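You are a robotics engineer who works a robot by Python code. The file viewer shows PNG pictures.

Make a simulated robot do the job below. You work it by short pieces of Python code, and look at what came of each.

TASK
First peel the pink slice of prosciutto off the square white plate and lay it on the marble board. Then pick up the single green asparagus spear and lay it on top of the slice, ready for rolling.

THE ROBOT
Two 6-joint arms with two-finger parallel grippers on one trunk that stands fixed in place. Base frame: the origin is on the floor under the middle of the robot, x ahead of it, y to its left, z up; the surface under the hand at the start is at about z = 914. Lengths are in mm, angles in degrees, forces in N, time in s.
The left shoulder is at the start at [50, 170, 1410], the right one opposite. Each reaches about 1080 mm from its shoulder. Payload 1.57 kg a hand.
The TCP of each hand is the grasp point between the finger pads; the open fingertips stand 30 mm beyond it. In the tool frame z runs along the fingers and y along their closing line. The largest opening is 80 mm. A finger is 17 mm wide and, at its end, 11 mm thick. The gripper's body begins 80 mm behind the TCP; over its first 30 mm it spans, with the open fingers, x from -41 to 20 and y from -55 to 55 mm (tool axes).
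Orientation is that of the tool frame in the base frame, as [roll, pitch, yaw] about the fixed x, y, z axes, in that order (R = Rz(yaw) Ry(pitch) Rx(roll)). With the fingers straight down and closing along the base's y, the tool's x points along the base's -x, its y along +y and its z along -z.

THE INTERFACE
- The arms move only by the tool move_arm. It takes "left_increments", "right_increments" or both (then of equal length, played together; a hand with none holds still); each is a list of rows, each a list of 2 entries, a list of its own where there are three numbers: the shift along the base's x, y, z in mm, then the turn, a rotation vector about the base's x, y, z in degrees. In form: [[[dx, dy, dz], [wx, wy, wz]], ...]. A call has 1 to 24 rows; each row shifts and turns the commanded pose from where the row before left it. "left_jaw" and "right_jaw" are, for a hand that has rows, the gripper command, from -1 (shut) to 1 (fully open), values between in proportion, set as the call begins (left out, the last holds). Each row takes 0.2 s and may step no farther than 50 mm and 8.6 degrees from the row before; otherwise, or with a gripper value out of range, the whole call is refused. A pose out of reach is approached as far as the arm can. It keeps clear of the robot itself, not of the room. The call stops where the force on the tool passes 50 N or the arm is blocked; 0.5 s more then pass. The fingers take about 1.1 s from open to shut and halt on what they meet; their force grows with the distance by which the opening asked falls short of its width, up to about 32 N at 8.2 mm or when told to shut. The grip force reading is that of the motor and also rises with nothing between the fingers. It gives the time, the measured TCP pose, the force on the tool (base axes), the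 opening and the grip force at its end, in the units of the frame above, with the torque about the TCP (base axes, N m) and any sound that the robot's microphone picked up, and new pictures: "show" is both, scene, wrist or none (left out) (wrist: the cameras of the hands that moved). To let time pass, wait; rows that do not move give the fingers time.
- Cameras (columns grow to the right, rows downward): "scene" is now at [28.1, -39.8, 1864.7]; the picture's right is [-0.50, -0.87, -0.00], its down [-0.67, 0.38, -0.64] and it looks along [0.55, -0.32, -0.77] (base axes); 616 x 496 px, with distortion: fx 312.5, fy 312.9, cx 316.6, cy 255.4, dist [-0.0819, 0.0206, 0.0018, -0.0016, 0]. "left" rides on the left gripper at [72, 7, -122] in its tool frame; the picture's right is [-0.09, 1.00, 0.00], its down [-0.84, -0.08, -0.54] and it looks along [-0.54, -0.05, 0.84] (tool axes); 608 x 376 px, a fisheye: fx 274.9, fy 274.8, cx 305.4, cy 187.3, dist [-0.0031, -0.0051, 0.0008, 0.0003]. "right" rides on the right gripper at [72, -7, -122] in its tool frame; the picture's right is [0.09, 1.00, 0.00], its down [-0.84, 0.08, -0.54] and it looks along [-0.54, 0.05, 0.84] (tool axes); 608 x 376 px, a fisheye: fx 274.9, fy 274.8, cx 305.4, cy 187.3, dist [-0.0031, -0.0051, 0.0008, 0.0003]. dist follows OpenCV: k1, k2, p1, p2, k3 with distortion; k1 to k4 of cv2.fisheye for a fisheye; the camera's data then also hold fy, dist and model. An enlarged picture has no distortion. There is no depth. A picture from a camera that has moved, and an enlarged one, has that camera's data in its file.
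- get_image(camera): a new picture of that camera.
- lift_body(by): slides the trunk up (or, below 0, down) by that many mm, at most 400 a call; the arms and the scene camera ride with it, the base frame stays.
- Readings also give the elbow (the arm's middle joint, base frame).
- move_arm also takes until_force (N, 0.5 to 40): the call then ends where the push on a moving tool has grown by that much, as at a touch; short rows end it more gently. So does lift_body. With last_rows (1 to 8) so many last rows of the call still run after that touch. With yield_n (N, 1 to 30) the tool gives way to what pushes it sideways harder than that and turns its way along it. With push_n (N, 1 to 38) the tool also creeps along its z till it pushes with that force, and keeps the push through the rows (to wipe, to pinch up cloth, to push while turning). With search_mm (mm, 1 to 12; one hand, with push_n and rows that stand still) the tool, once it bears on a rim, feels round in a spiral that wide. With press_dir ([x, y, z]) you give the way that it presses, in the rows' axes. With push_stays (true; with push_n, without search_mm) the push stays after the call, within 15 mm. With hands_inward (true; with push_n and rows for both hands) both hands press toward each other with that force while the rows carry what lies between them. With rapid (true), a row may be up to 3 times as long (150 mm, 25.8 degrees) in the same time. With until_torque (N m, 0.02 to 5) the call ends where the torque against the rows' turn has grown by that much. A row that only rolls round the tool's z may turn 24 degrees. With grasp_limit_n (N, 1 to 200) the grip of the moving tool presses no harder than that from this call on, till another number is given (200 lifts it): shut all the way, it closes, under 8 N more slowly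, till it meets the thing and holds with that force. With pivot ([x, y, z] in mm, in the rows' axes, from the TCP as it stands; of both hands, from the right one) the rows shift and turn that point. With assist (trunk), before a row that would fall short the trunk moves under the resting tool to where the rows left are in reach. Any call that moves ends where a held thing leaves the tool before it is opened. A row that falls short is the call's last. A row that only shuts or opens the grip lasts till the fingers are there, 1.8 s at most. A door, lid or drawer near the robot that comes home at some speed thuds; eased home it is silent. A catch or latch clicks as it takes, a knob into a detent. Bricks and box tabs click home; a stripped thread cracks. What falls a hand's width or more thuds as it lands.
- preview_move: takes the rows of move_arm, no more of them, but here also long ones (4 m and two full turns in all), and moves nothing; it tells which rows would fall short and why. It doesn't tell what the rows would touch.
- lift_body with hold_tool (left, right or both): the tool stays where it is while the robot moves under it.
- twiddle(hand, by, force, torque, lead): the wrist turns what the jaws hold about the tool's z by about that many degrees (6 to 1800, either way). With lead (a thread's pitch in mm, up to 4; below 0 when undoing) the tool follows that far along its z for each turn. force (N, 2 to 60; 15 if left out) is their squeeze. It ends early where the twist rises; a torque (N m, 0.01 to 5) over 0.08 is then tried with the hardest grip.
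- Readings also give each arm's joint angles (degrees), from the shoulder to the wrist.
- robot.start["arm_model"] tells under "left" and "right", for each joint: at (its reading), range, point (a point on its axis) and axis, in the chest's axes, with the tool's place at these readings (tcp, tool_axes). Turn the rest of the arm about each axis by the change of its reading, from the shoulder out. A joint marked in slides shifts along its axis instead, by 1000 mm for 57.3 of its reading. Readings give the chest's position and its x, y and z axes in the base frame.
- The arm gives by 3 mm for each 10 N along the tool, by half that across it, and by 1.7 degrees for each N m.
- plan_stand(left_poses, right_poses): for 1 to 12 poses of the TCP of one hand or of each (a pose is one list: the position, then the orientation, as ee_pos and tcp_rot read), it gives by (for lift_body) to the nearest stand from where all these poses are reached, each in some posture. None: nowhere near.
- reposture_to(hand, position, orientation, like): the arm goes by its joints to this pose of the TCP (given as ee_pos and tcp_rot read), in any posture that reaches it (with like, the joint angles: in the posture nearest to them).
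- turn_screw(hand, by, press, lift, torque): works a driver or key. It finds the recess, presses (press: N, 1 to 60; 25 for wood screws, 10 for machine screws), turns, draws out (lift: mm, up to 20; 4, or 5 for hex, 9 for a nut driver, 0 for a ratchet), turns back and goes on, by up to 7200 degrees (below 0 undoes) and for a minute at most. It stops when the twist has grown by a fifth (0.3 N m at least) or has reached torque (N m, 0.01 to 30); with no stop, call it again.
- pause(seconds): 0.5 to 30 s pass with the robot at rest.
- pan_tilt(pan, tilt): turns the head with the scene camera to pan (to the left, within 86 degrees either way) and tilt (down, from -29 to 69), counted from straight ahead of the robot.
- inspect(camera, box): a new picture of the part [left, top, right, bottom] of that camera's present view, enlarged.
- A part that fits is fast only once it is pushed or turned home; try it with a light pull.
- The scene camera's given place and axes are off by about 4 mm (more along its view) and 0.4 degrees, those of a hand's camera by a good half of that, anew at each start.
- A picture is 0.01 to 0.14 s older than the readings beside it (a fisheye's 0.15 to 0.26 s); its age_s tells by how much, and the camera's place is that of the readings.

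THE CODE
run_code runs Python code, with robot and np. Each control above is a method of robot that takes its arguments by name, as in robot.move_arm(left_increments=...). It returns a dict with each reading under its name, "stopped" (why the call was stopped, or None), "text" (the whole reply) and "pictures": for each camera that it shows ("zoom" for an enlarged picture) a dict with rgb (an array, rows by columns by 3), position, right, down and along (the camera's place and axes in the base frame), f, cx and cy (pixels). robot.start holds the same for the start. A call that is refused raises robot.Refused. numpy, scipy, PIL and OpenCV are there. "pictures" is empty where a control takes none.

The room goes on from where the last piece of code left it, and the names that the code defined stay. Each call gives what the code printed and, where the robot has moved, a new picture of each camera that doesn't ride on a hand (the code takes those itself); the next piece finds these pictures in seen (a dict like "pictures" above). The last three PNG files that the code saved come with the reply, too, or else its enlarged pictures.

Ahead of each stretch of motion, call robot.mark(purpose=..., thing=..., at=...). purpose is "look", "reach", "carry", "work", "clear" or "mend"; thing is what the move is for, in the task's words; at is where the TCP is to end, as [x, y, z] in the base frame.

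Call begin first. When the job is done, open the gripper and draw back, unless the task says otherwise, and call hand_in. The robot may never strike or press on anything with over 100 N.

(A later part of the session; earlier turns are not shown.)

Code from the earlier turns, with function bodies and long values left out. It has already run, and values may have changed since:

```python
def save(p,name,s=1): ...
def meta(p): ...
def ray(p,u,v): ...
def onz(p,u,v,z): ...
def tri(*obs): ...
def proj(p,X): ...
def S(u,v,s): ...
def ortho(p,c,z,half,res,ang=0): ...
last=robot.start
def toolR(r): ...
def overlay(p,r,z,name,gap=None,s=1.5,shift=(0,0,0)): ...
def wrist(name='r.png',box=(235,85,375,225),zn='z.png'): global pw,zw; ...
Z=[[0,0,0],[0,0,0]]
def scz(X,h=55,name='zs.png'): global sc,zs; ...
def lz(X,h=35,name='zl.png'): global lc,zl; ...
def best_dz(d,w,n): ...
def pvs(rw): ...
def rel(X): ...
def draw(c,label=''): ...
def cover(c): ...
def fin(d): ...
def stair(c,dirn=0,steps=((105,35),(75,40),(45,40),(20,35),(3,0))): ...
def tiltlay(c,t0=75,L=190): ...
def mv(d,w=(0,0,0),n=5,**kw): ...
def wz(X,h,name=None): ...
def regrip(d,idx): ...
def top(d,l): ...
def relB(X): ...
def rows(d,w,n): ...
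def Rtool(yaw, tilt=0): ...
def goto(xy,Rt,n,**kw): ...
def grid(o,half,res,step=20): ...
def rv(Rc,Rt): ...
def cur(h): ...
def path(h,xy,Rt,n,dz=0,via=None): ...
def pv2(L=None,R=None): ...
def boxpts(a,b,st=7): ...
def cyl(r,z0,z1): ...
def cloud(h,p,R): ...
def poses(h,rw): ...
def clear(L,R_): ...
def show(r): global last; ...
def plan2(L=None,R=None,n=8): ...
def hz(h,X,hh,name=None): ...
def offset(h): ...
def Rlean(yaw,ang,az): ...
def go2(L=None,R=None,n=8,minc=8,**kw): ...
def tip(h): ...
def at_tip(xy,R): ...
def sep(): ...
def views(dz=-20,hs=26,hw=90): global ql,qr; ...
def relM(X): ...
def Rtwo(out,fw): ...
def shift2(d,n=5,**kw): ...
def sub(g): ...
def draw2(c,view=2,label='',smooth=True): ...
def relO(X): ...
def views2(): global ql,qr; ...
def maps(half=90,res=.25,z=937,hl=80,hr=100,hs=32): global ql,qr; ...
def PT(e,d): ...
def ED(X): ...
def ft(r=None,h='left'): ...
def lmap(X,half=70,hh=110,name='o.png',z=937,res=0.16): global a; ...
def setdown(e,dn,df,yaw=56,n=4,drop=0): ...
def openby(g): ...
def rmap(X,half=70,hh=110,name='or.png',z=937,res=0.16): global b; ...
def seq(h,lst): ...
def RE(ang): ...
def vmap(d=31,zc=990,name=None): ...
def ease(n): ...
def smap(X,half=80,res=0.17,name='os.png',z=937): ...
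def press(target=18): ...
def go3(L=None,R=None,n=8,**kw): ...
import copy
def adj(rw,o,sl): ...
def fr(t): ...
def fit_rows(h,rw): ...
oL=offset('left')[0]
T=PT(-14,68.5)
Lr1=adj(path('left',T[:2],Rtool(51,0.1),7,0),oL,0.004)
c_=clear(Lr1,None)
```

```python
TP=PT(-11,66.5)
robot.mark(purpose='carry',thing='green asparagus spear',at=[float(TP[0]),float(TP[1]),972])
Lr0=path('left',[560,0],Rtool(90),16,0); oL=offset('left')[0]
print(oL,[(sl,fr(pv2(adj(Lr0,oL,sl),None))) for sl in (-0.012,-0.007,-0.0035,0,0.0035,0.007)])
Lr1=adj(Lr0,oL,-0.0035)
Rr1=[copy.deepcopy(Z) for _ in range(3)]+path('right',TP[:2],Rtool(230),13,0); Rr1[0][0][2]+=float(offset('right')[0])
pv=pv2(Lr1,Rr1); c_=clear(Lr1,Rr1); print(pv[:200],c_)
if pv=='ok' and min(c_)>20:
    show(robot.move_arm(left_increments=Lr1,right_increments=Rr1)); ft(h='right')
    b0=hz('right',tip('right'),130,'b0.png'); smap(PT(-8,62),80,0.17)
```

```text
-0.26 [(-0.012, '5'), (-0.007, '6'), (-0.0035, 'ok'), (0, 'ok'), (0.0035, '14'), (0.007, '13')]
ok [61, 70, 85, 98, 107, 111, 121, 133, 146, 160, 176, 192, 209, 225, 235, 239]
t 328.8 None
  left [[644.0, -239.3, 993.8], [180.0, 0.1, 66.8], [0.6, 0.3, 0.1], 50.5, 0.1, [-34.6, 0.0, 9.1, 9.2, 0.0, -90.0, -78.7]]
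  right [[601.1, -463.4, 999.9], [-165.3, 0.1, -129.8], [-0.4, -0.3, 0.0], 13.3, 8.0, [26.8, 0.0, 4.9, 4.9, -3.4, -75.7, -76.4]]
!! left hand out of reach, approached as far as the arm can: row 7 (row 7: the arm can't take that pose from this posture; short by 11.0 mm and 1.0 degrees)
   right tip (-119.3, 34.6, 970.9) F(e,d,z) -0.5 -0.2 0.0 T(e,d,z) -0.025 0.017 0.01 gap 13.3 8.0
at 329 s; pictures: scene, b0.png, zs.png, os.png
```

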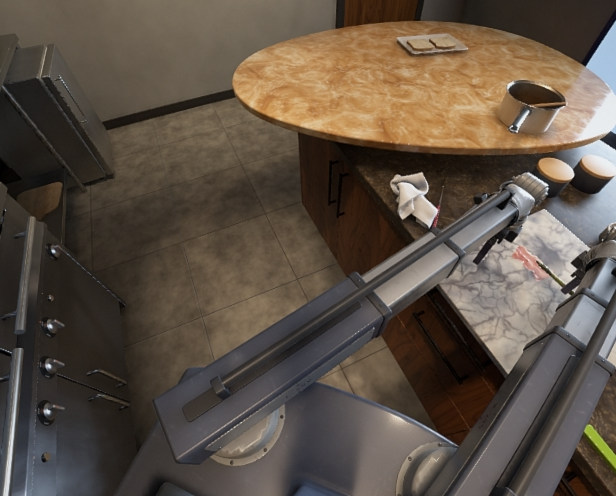

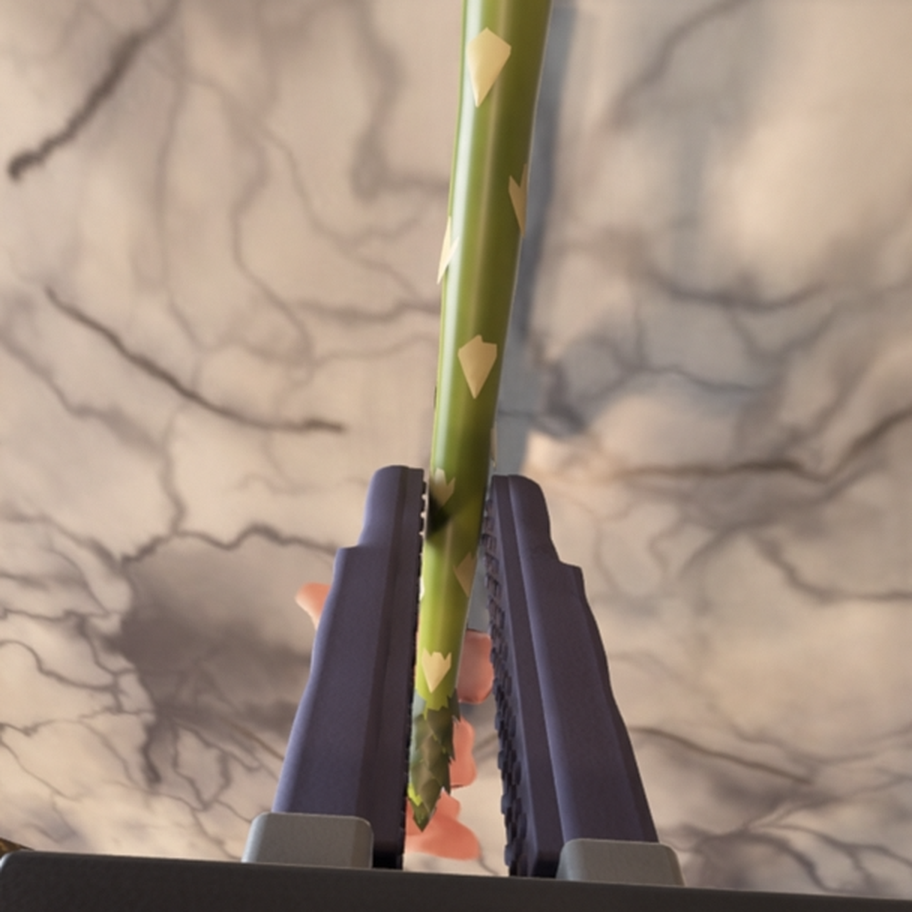

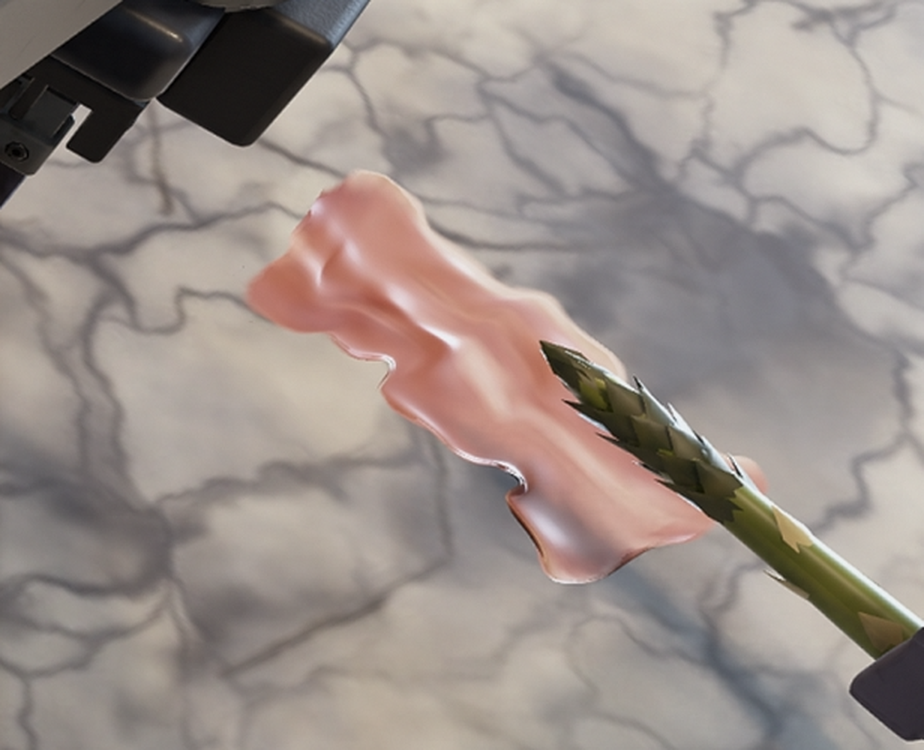

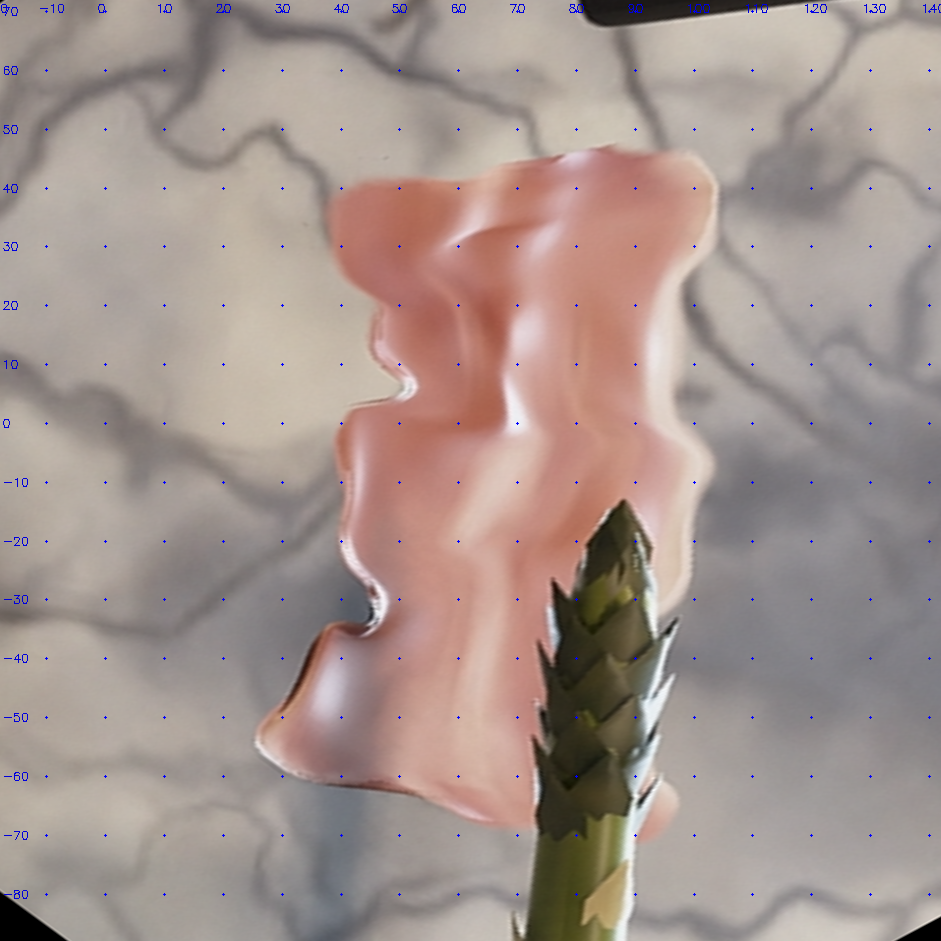

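```python
TP=PT(-11,67.5)
Lf,k_=fit_rows('left',path('left',[560,-20],Rtool(88),11,0))
Rr1=path('right',TP[:2],Rtool(230),11,offset('right')[0])
pv=pv2(Lf,Rr1); c_=clear(Lf,Rr1); print(pv[:200],c_)
robot.mark(purpose='carry',thing='green asparagus spear',at=[float(TP[0]),float(TP[1]),972])
if pv=='ok' and min(c_)>20:
    show(robot.move_arm(left_increments=Lf,right_increments=Rr1)); ft(h='right')
    b0=hz('right',tip('right'),130,'b0.png'); scz(PT(-10,66),32)
```

```text
1 (np.float64(-3.0), np.float64(1.5)) -0.75
2 (np.float64(-3.0), np.float64(1.5)) -1.5
3 (np.float64(-1.5), np.float64(3.0)) -0.75
4 (np.float64(-2.5), np.float64(2.0)) -1.0
5 (np.float64(-1.0), np.float64(3.5)) 0.25
6 (np.float64(-2.5), np.float64(2.0)) -0.0
7 (np.float64(-2.5), np.float64(2.0)) -0.25
8 (np.float64(-3.0), np.float64(1.5)) -1.0
9 (np.float64(-1.5), np.float64(3.0)) -0.25
10 (np.float64(-3.0), np.float64(1.5)) -1.0
11 (np.float64(-2.0), np.float64(2.5)) -0.75
ok [118, 124, 133, 144, 155, 168, 182, 196, 209, 218, 221]
t 330.2 None
  left [[605.8, -149.7, 994.2], [180.0, 0.0, 75.5], [-0.3, 0.2, -0.1], 50.5, 0.0, [-29.8, 0.0, 6.8, 6.9, 0.0, -90.0, -74.8]]
  right [[643.8, -433.6, 996.0], [-172.0, 0.1, -129.9], [-0.4, 0.4, -0.4], 13.3, 8.1, [23.1, 0.0, 6.3, 6.3, -2.2, -82.3, -73.1]]
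!! left hand out of reach, approached as far as the arm can: row 5 (row 5: the arm can't take that pose from this posture; short by 10.0 mm and 1.0 degrees)
   right tip (-70.4, 49.9, 966.3) F(e,d,z) 0.1 -0.6 -0.4 T(e,d,z) 0.016 -0.047 0.01 gap 13.3 8.1
at 330 s; pictures: scene, b0.png, zs.png
```

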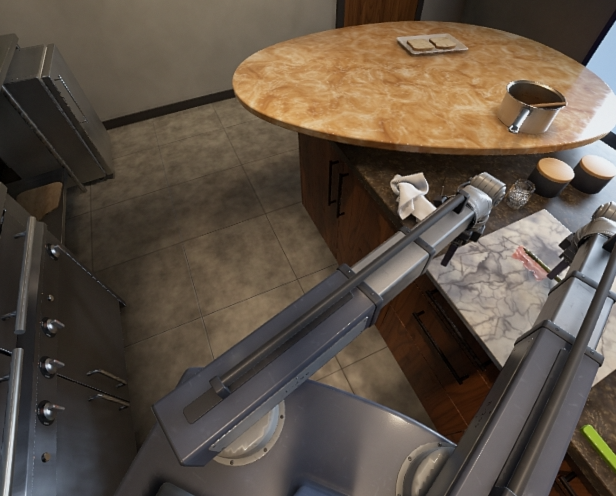

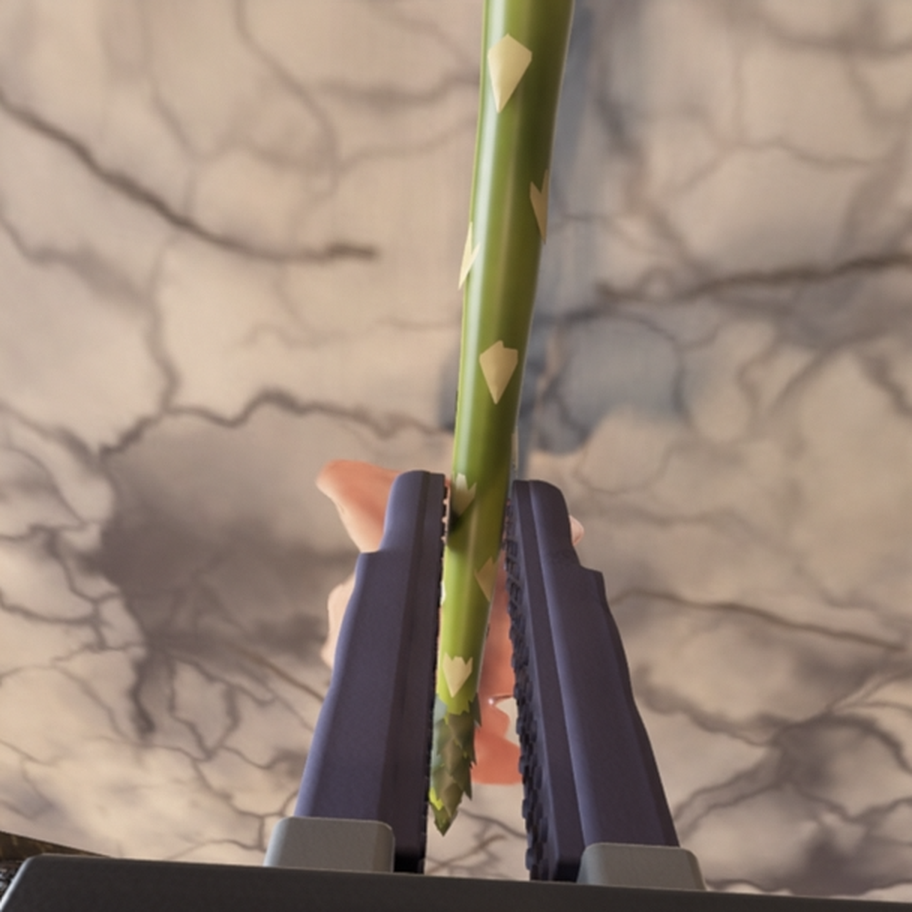

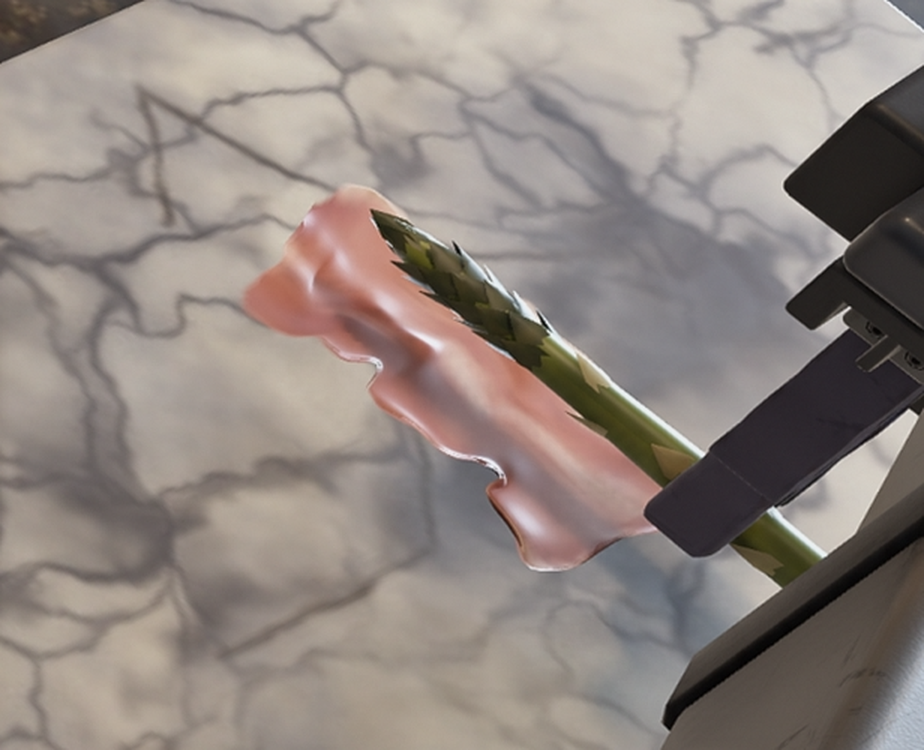

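```python
go2(R=(TP[:2],Rtool(230)),n=6); ft(h='right')
if np.linalg.norm(cur('right')[0][:2]-TP[:2])<4:
    z=cur('right')[0][2]
    show(robot.lift_body(by=float(972.5-z),until_force=2)); ft(h='right')
robot.pause(seconds=0.5)
b0=hz('right',tip('right'),130,'b0.png'); scz(PT(-10,66),26)
```

```text
ok clear [145, 139, 129, 119, 113, 111]
t 331.8 None
  left [[605.9, -150.0, 993.8], [-179.9, -0.1, 75.4], [0.2, 0.0, 0.4], 50.5, 0.1, [-29.8, 0.0, 6.9, 7.0, -0.1, -90.1, -74.8]]
  right [[693.5, -397.0, 992.4], [-179.8, -0.1, -130.0], [-0.2, 0.0, -0.1], 13.3, 8.1, [19.2, 0.0, 8.1, 8.1, -0.2, -89.8, -69.3]]
   right tip (-11.9, 66.6, 962.4) F(e,d,z) -0.1 -0.2 -0.1 T(e,d,z) -0.014 -0.003 0.01 gap 13.3 8.1
t 333.6 None
  left [[606.1, -148.8, 972.8], [-179.9, -0.1, 75.4], [0.4, -1.0, -0.4], 50.5, 0.0, [-29.8, 0.0, 6.9, 7.0, -0.1, -90.1, -74.8]]
  right [[694.1, -396.2, 973.2], [-179.8, -0.1, -130.0], [-0.3, -0.2, 0.0], 13.3, 8.4, [19.2, 0.0, 8.1, 8.1, -0.2, -89.8, -69.3]]
   right tip (-10.9, 66.6, 943.2) F(e,d,z) -0.3 -0.1 0.0 T(e,d,z) 0.019 0.011 -0.03 gap 13.3 8.4
at 334 s; pictures: scene, b0.png, zs.png
```

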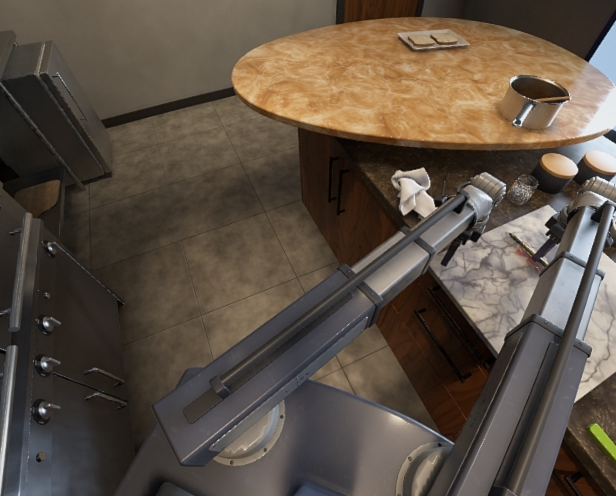

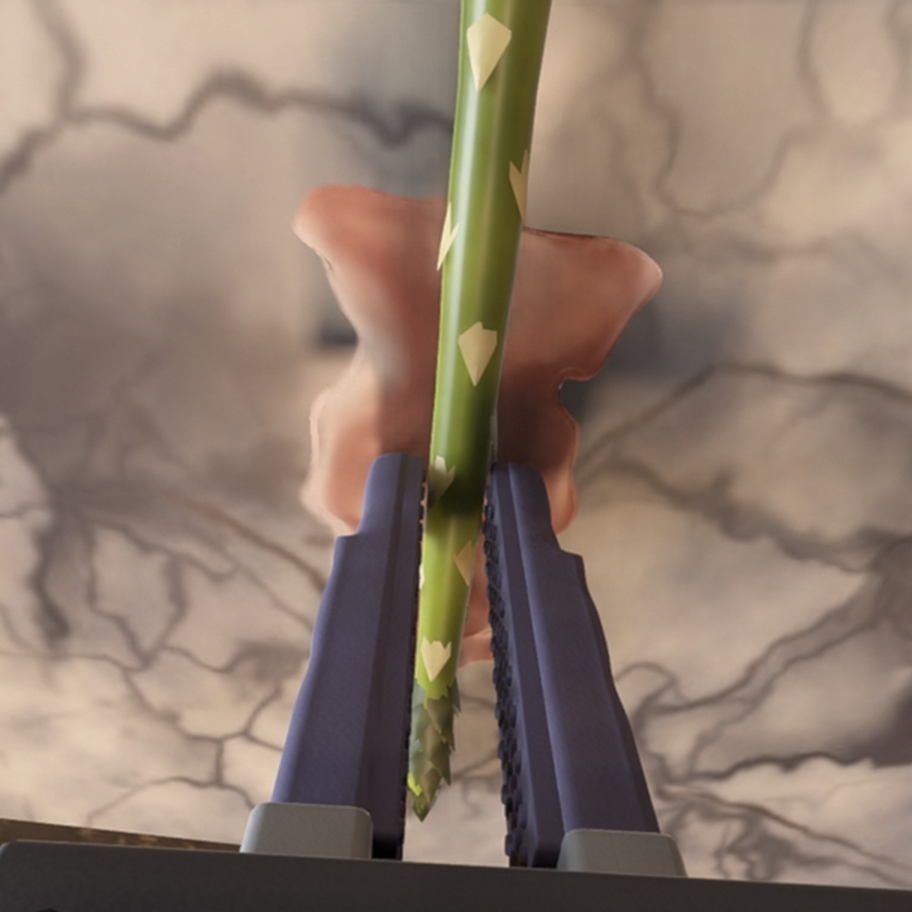

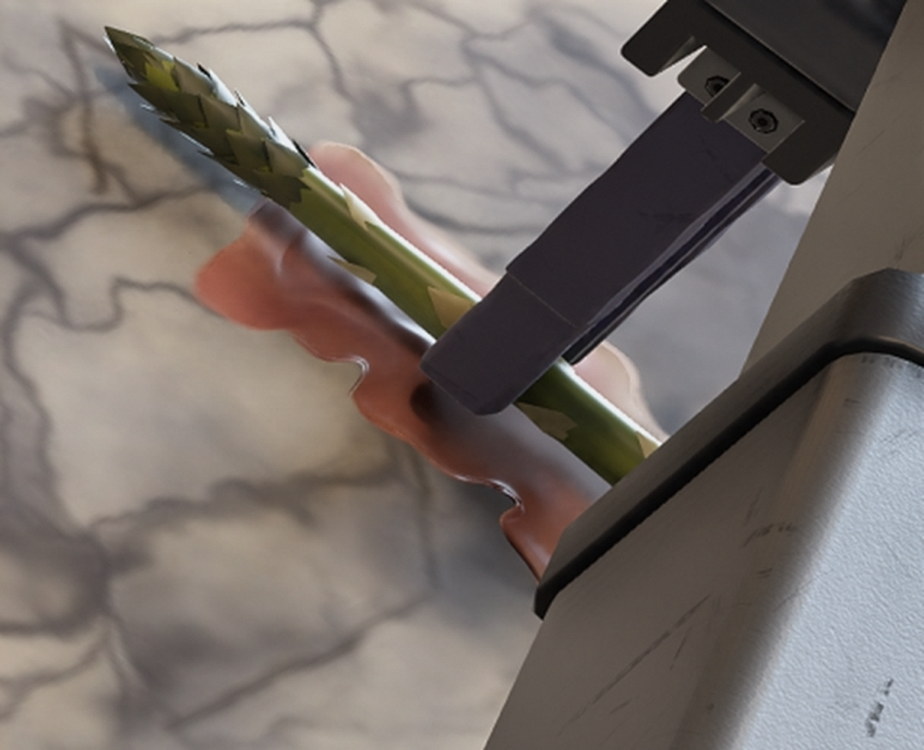

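```python
robot.mark(purpose='clear',thing='green asparagus spear',at=[float(TP[0]),float(TP[1]),1070])
show(robot.move_arm(right_increments=[Z],right_jaw=22/40-1)); ft(h='right')
robot.pause(seconds=0.7)
b0=hz('right',tip('right'),130,'b0.png'); scz(PT(-10,66),26)
```

```text
t 334.9 None
  left [[606.1, -148.8, 972.9], [-179.9, -0.1, 75.4], [-0.6, -0.3, -0.1], 50.5, 0.0, [-29.8, 0.0, 6.9, 7.0, -0.1, -90.1, -74.8]]
  right [[694.6, -397.5, 972.5], [-179.8, -0.1, -130.0], [0.2, -0.4, -0.2], 22.3, 0.0, [19.3, 0.0, 8.1, 8.1, -0.2, -89.8, -69.4]]
   right tip (-11.7, 67.8, 942.5) F(e,d,z) -0.2 0.4 -0.2 T(e,d,z) 0.016 -0.047 0.01 gap 22.3 0.0
at 336 s; pictures: scene, b0.png, zs.png
```

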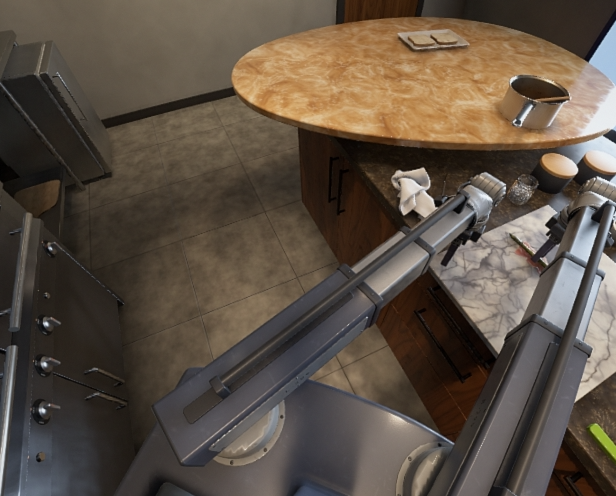

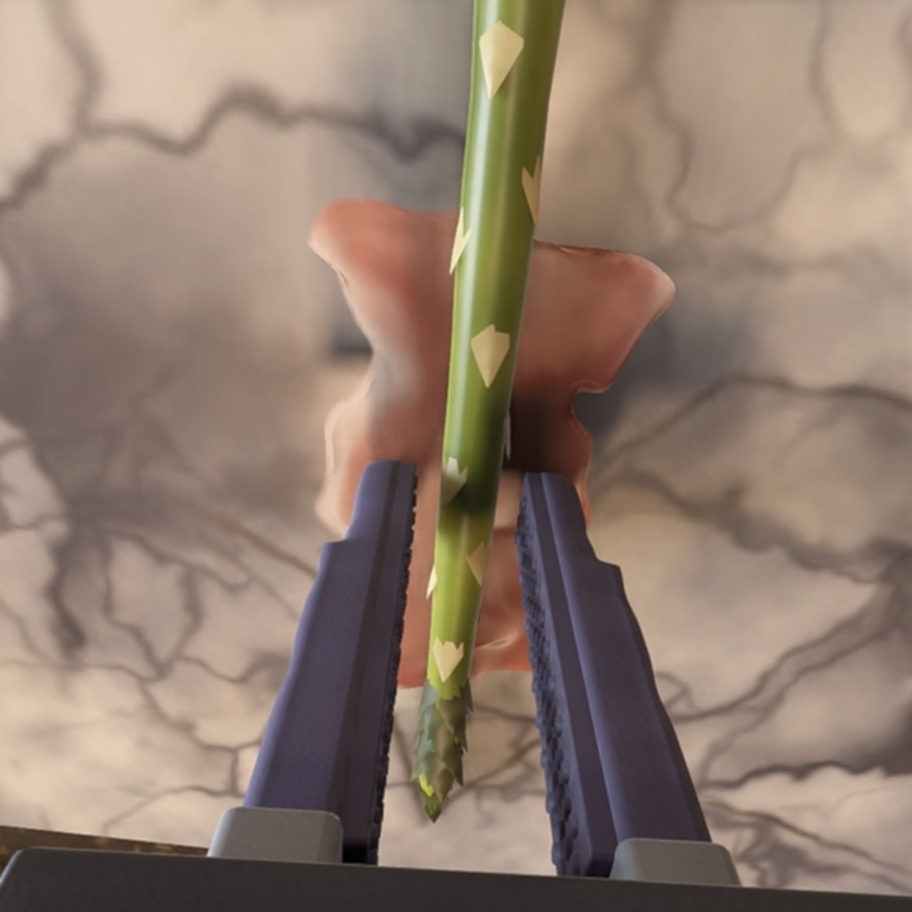

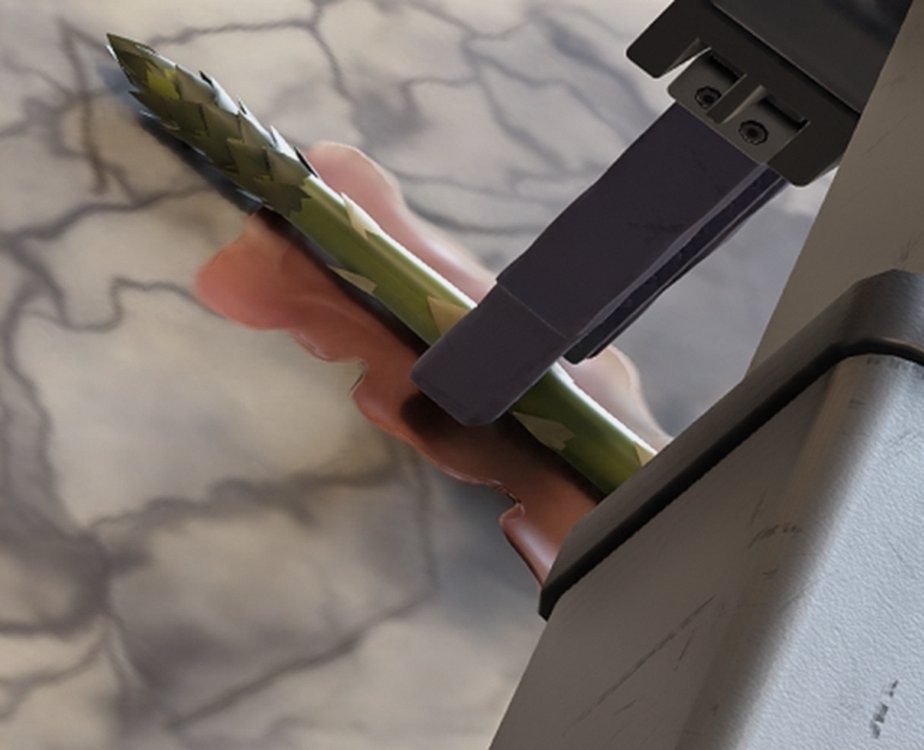

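```python
robot.mark(purpose='clear',thing='green asparagus spear',at=[520,-520,1092])
show(robot.lift_body(by=120))
robot.pause(seconds=0.5)
rmap(PT(-10,66),115,110,res=0.25)
go2(R=([520,-520],Rtool(200)),n=9,right_jaw=1,grasp_limit_n=200)
scz(PT(-10,66),36)
pw=robot.get_image(camera='right')['pictures']['right']; save(pw,'r.png',2)
```

```text
t 337.6 None
  left [[608.2, -149.2, 1092.9], [-179.9, -0.1, 75.4], [-0.5, -0.7, -0.2], 50.5, 0.1, [-29.8, 0.0, 6.9, 7.0, -0.1, -90.1, -74.8]]
  right [[694.4, -396.8, 1092.2], [-179.8, -0.1, -130.0], [-0.6, 1.3, 0.6], 22.3, 0.2, [19.3, 0.0, 8.1, 8.1, -0.2, -89.8, -69.4]]
ok clear [116, 129, 152, 175, 198, 216, 230, 237, 240]
t 339.9 None
  left [[606.9, -149.5, 1093.3], [-179.9, -0.1, 75.4], [-0.1, -0.3, -0.2], 50.5, 0.1, [-29.8, 0.0, 6.9, 7.0, -0.1, -90.1, -74.8]]
  right [[547.8, -498.7, 1092.8], [179.7, 0.2, -155.0], [0.2, 0.0, 0.1], 80.0, 0.1, [33.5, 0.0, 5.6, 5.6, 0.3, -90.2, -58.5]]
!! right hand out of reach, approached as far as the arm can: row 7 (row 7: the arm can't take that pose from this posture; short by 11.0 mm and 2.0 degrees)
at 340 s; pictures: scene, or.png, zs.png, r.png
```

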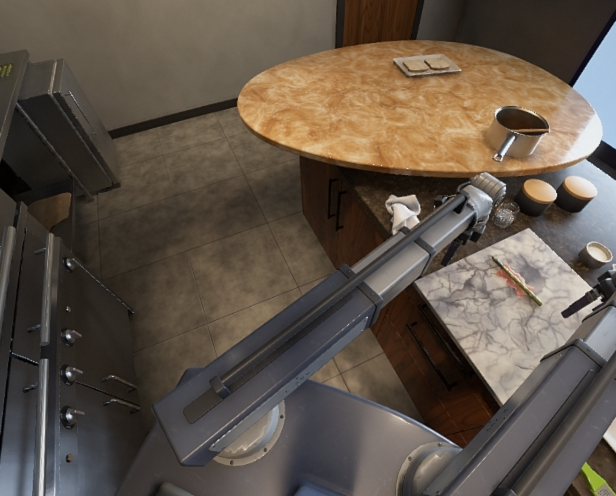

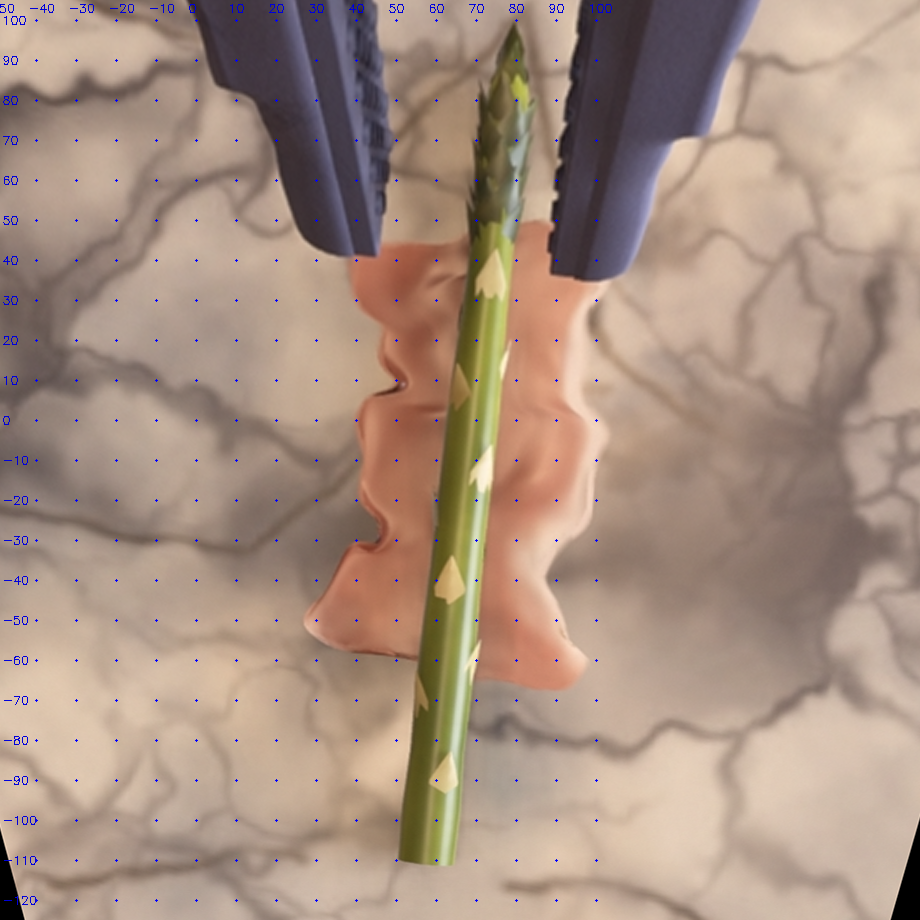

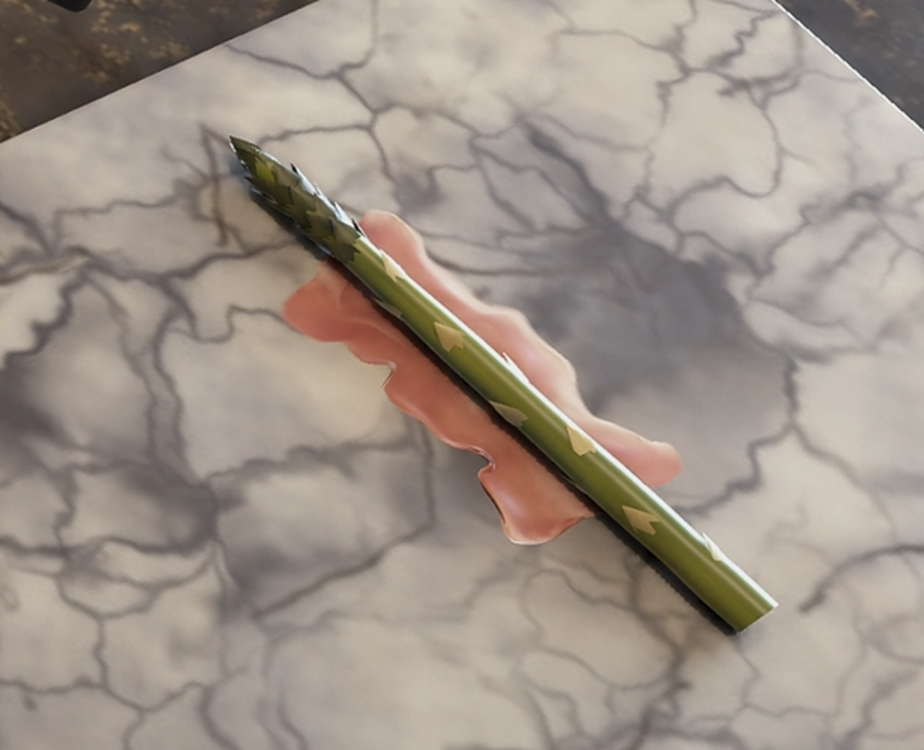

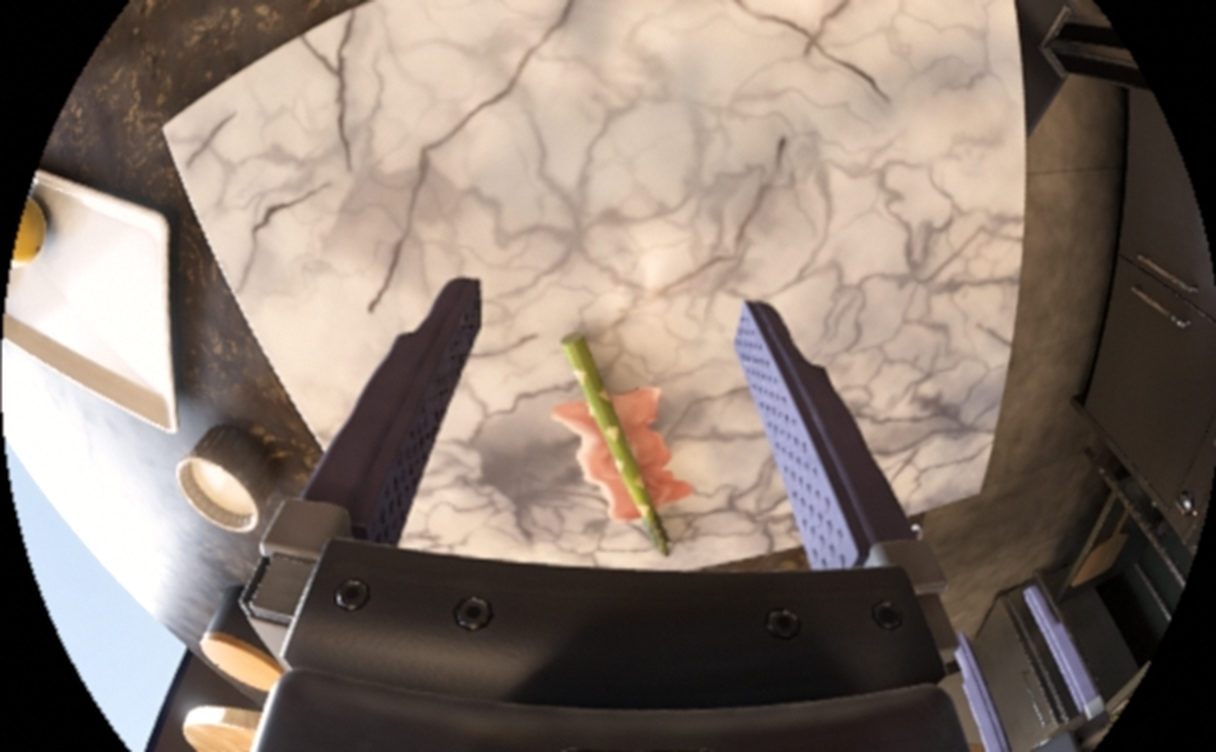

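```python
za_=zs['rgb'].astype(int)
robot.pause(seconds=2)
scz(PT(-10,66),36)
def gm(im): 
    m=(im[...,1]-im[...,2]>35)&(im[...,1]>=im[...,0]-5); v,u=np.nonzero(m); return m.sum(),u.mean().round(1),v.mean().round(1)
print(gm(za_),gm(zs['rgb'].astype(int)))
```

```text
(np.int64(3061), np.float64(374.7), np.float64(294.2)) (np.int64(3127), np.float64(376.1), np.float64(295.7))
at 342 s; pictures: scene, zs.png
```

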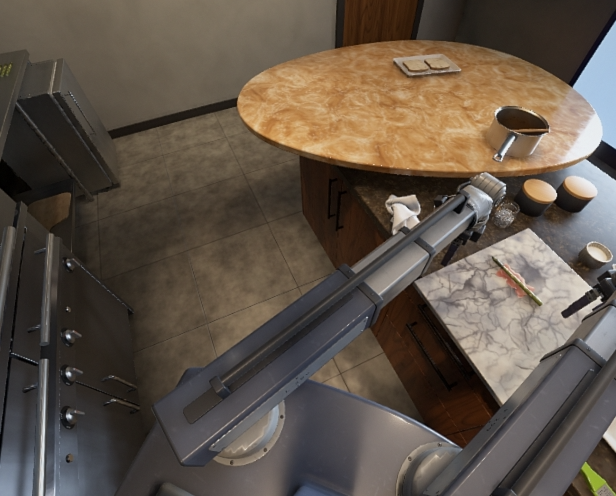

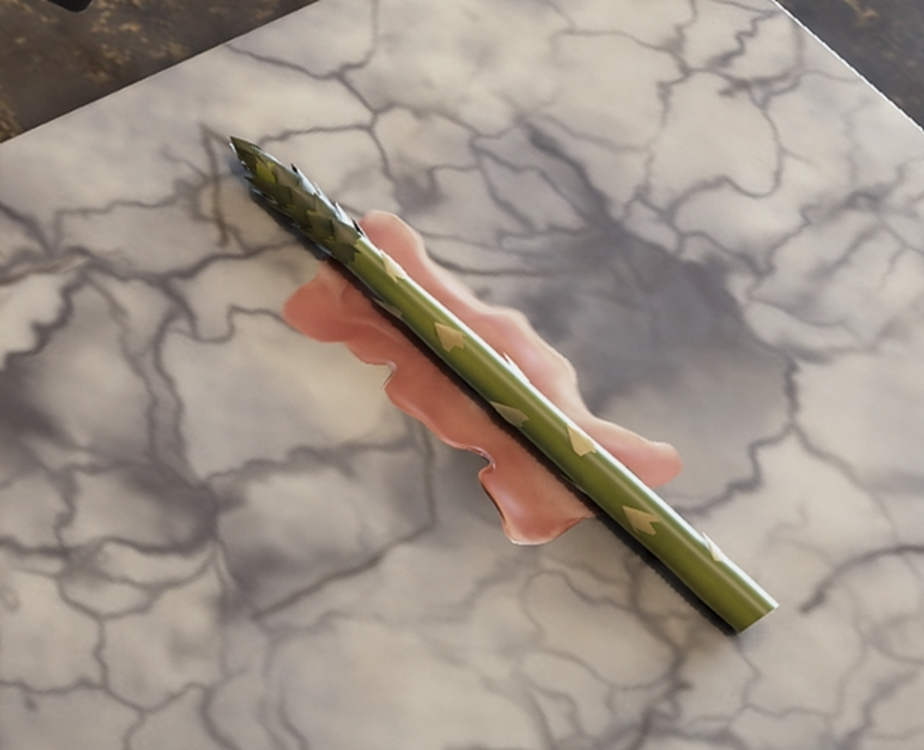

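Request:
hand_in()

```text
Handed in.
```

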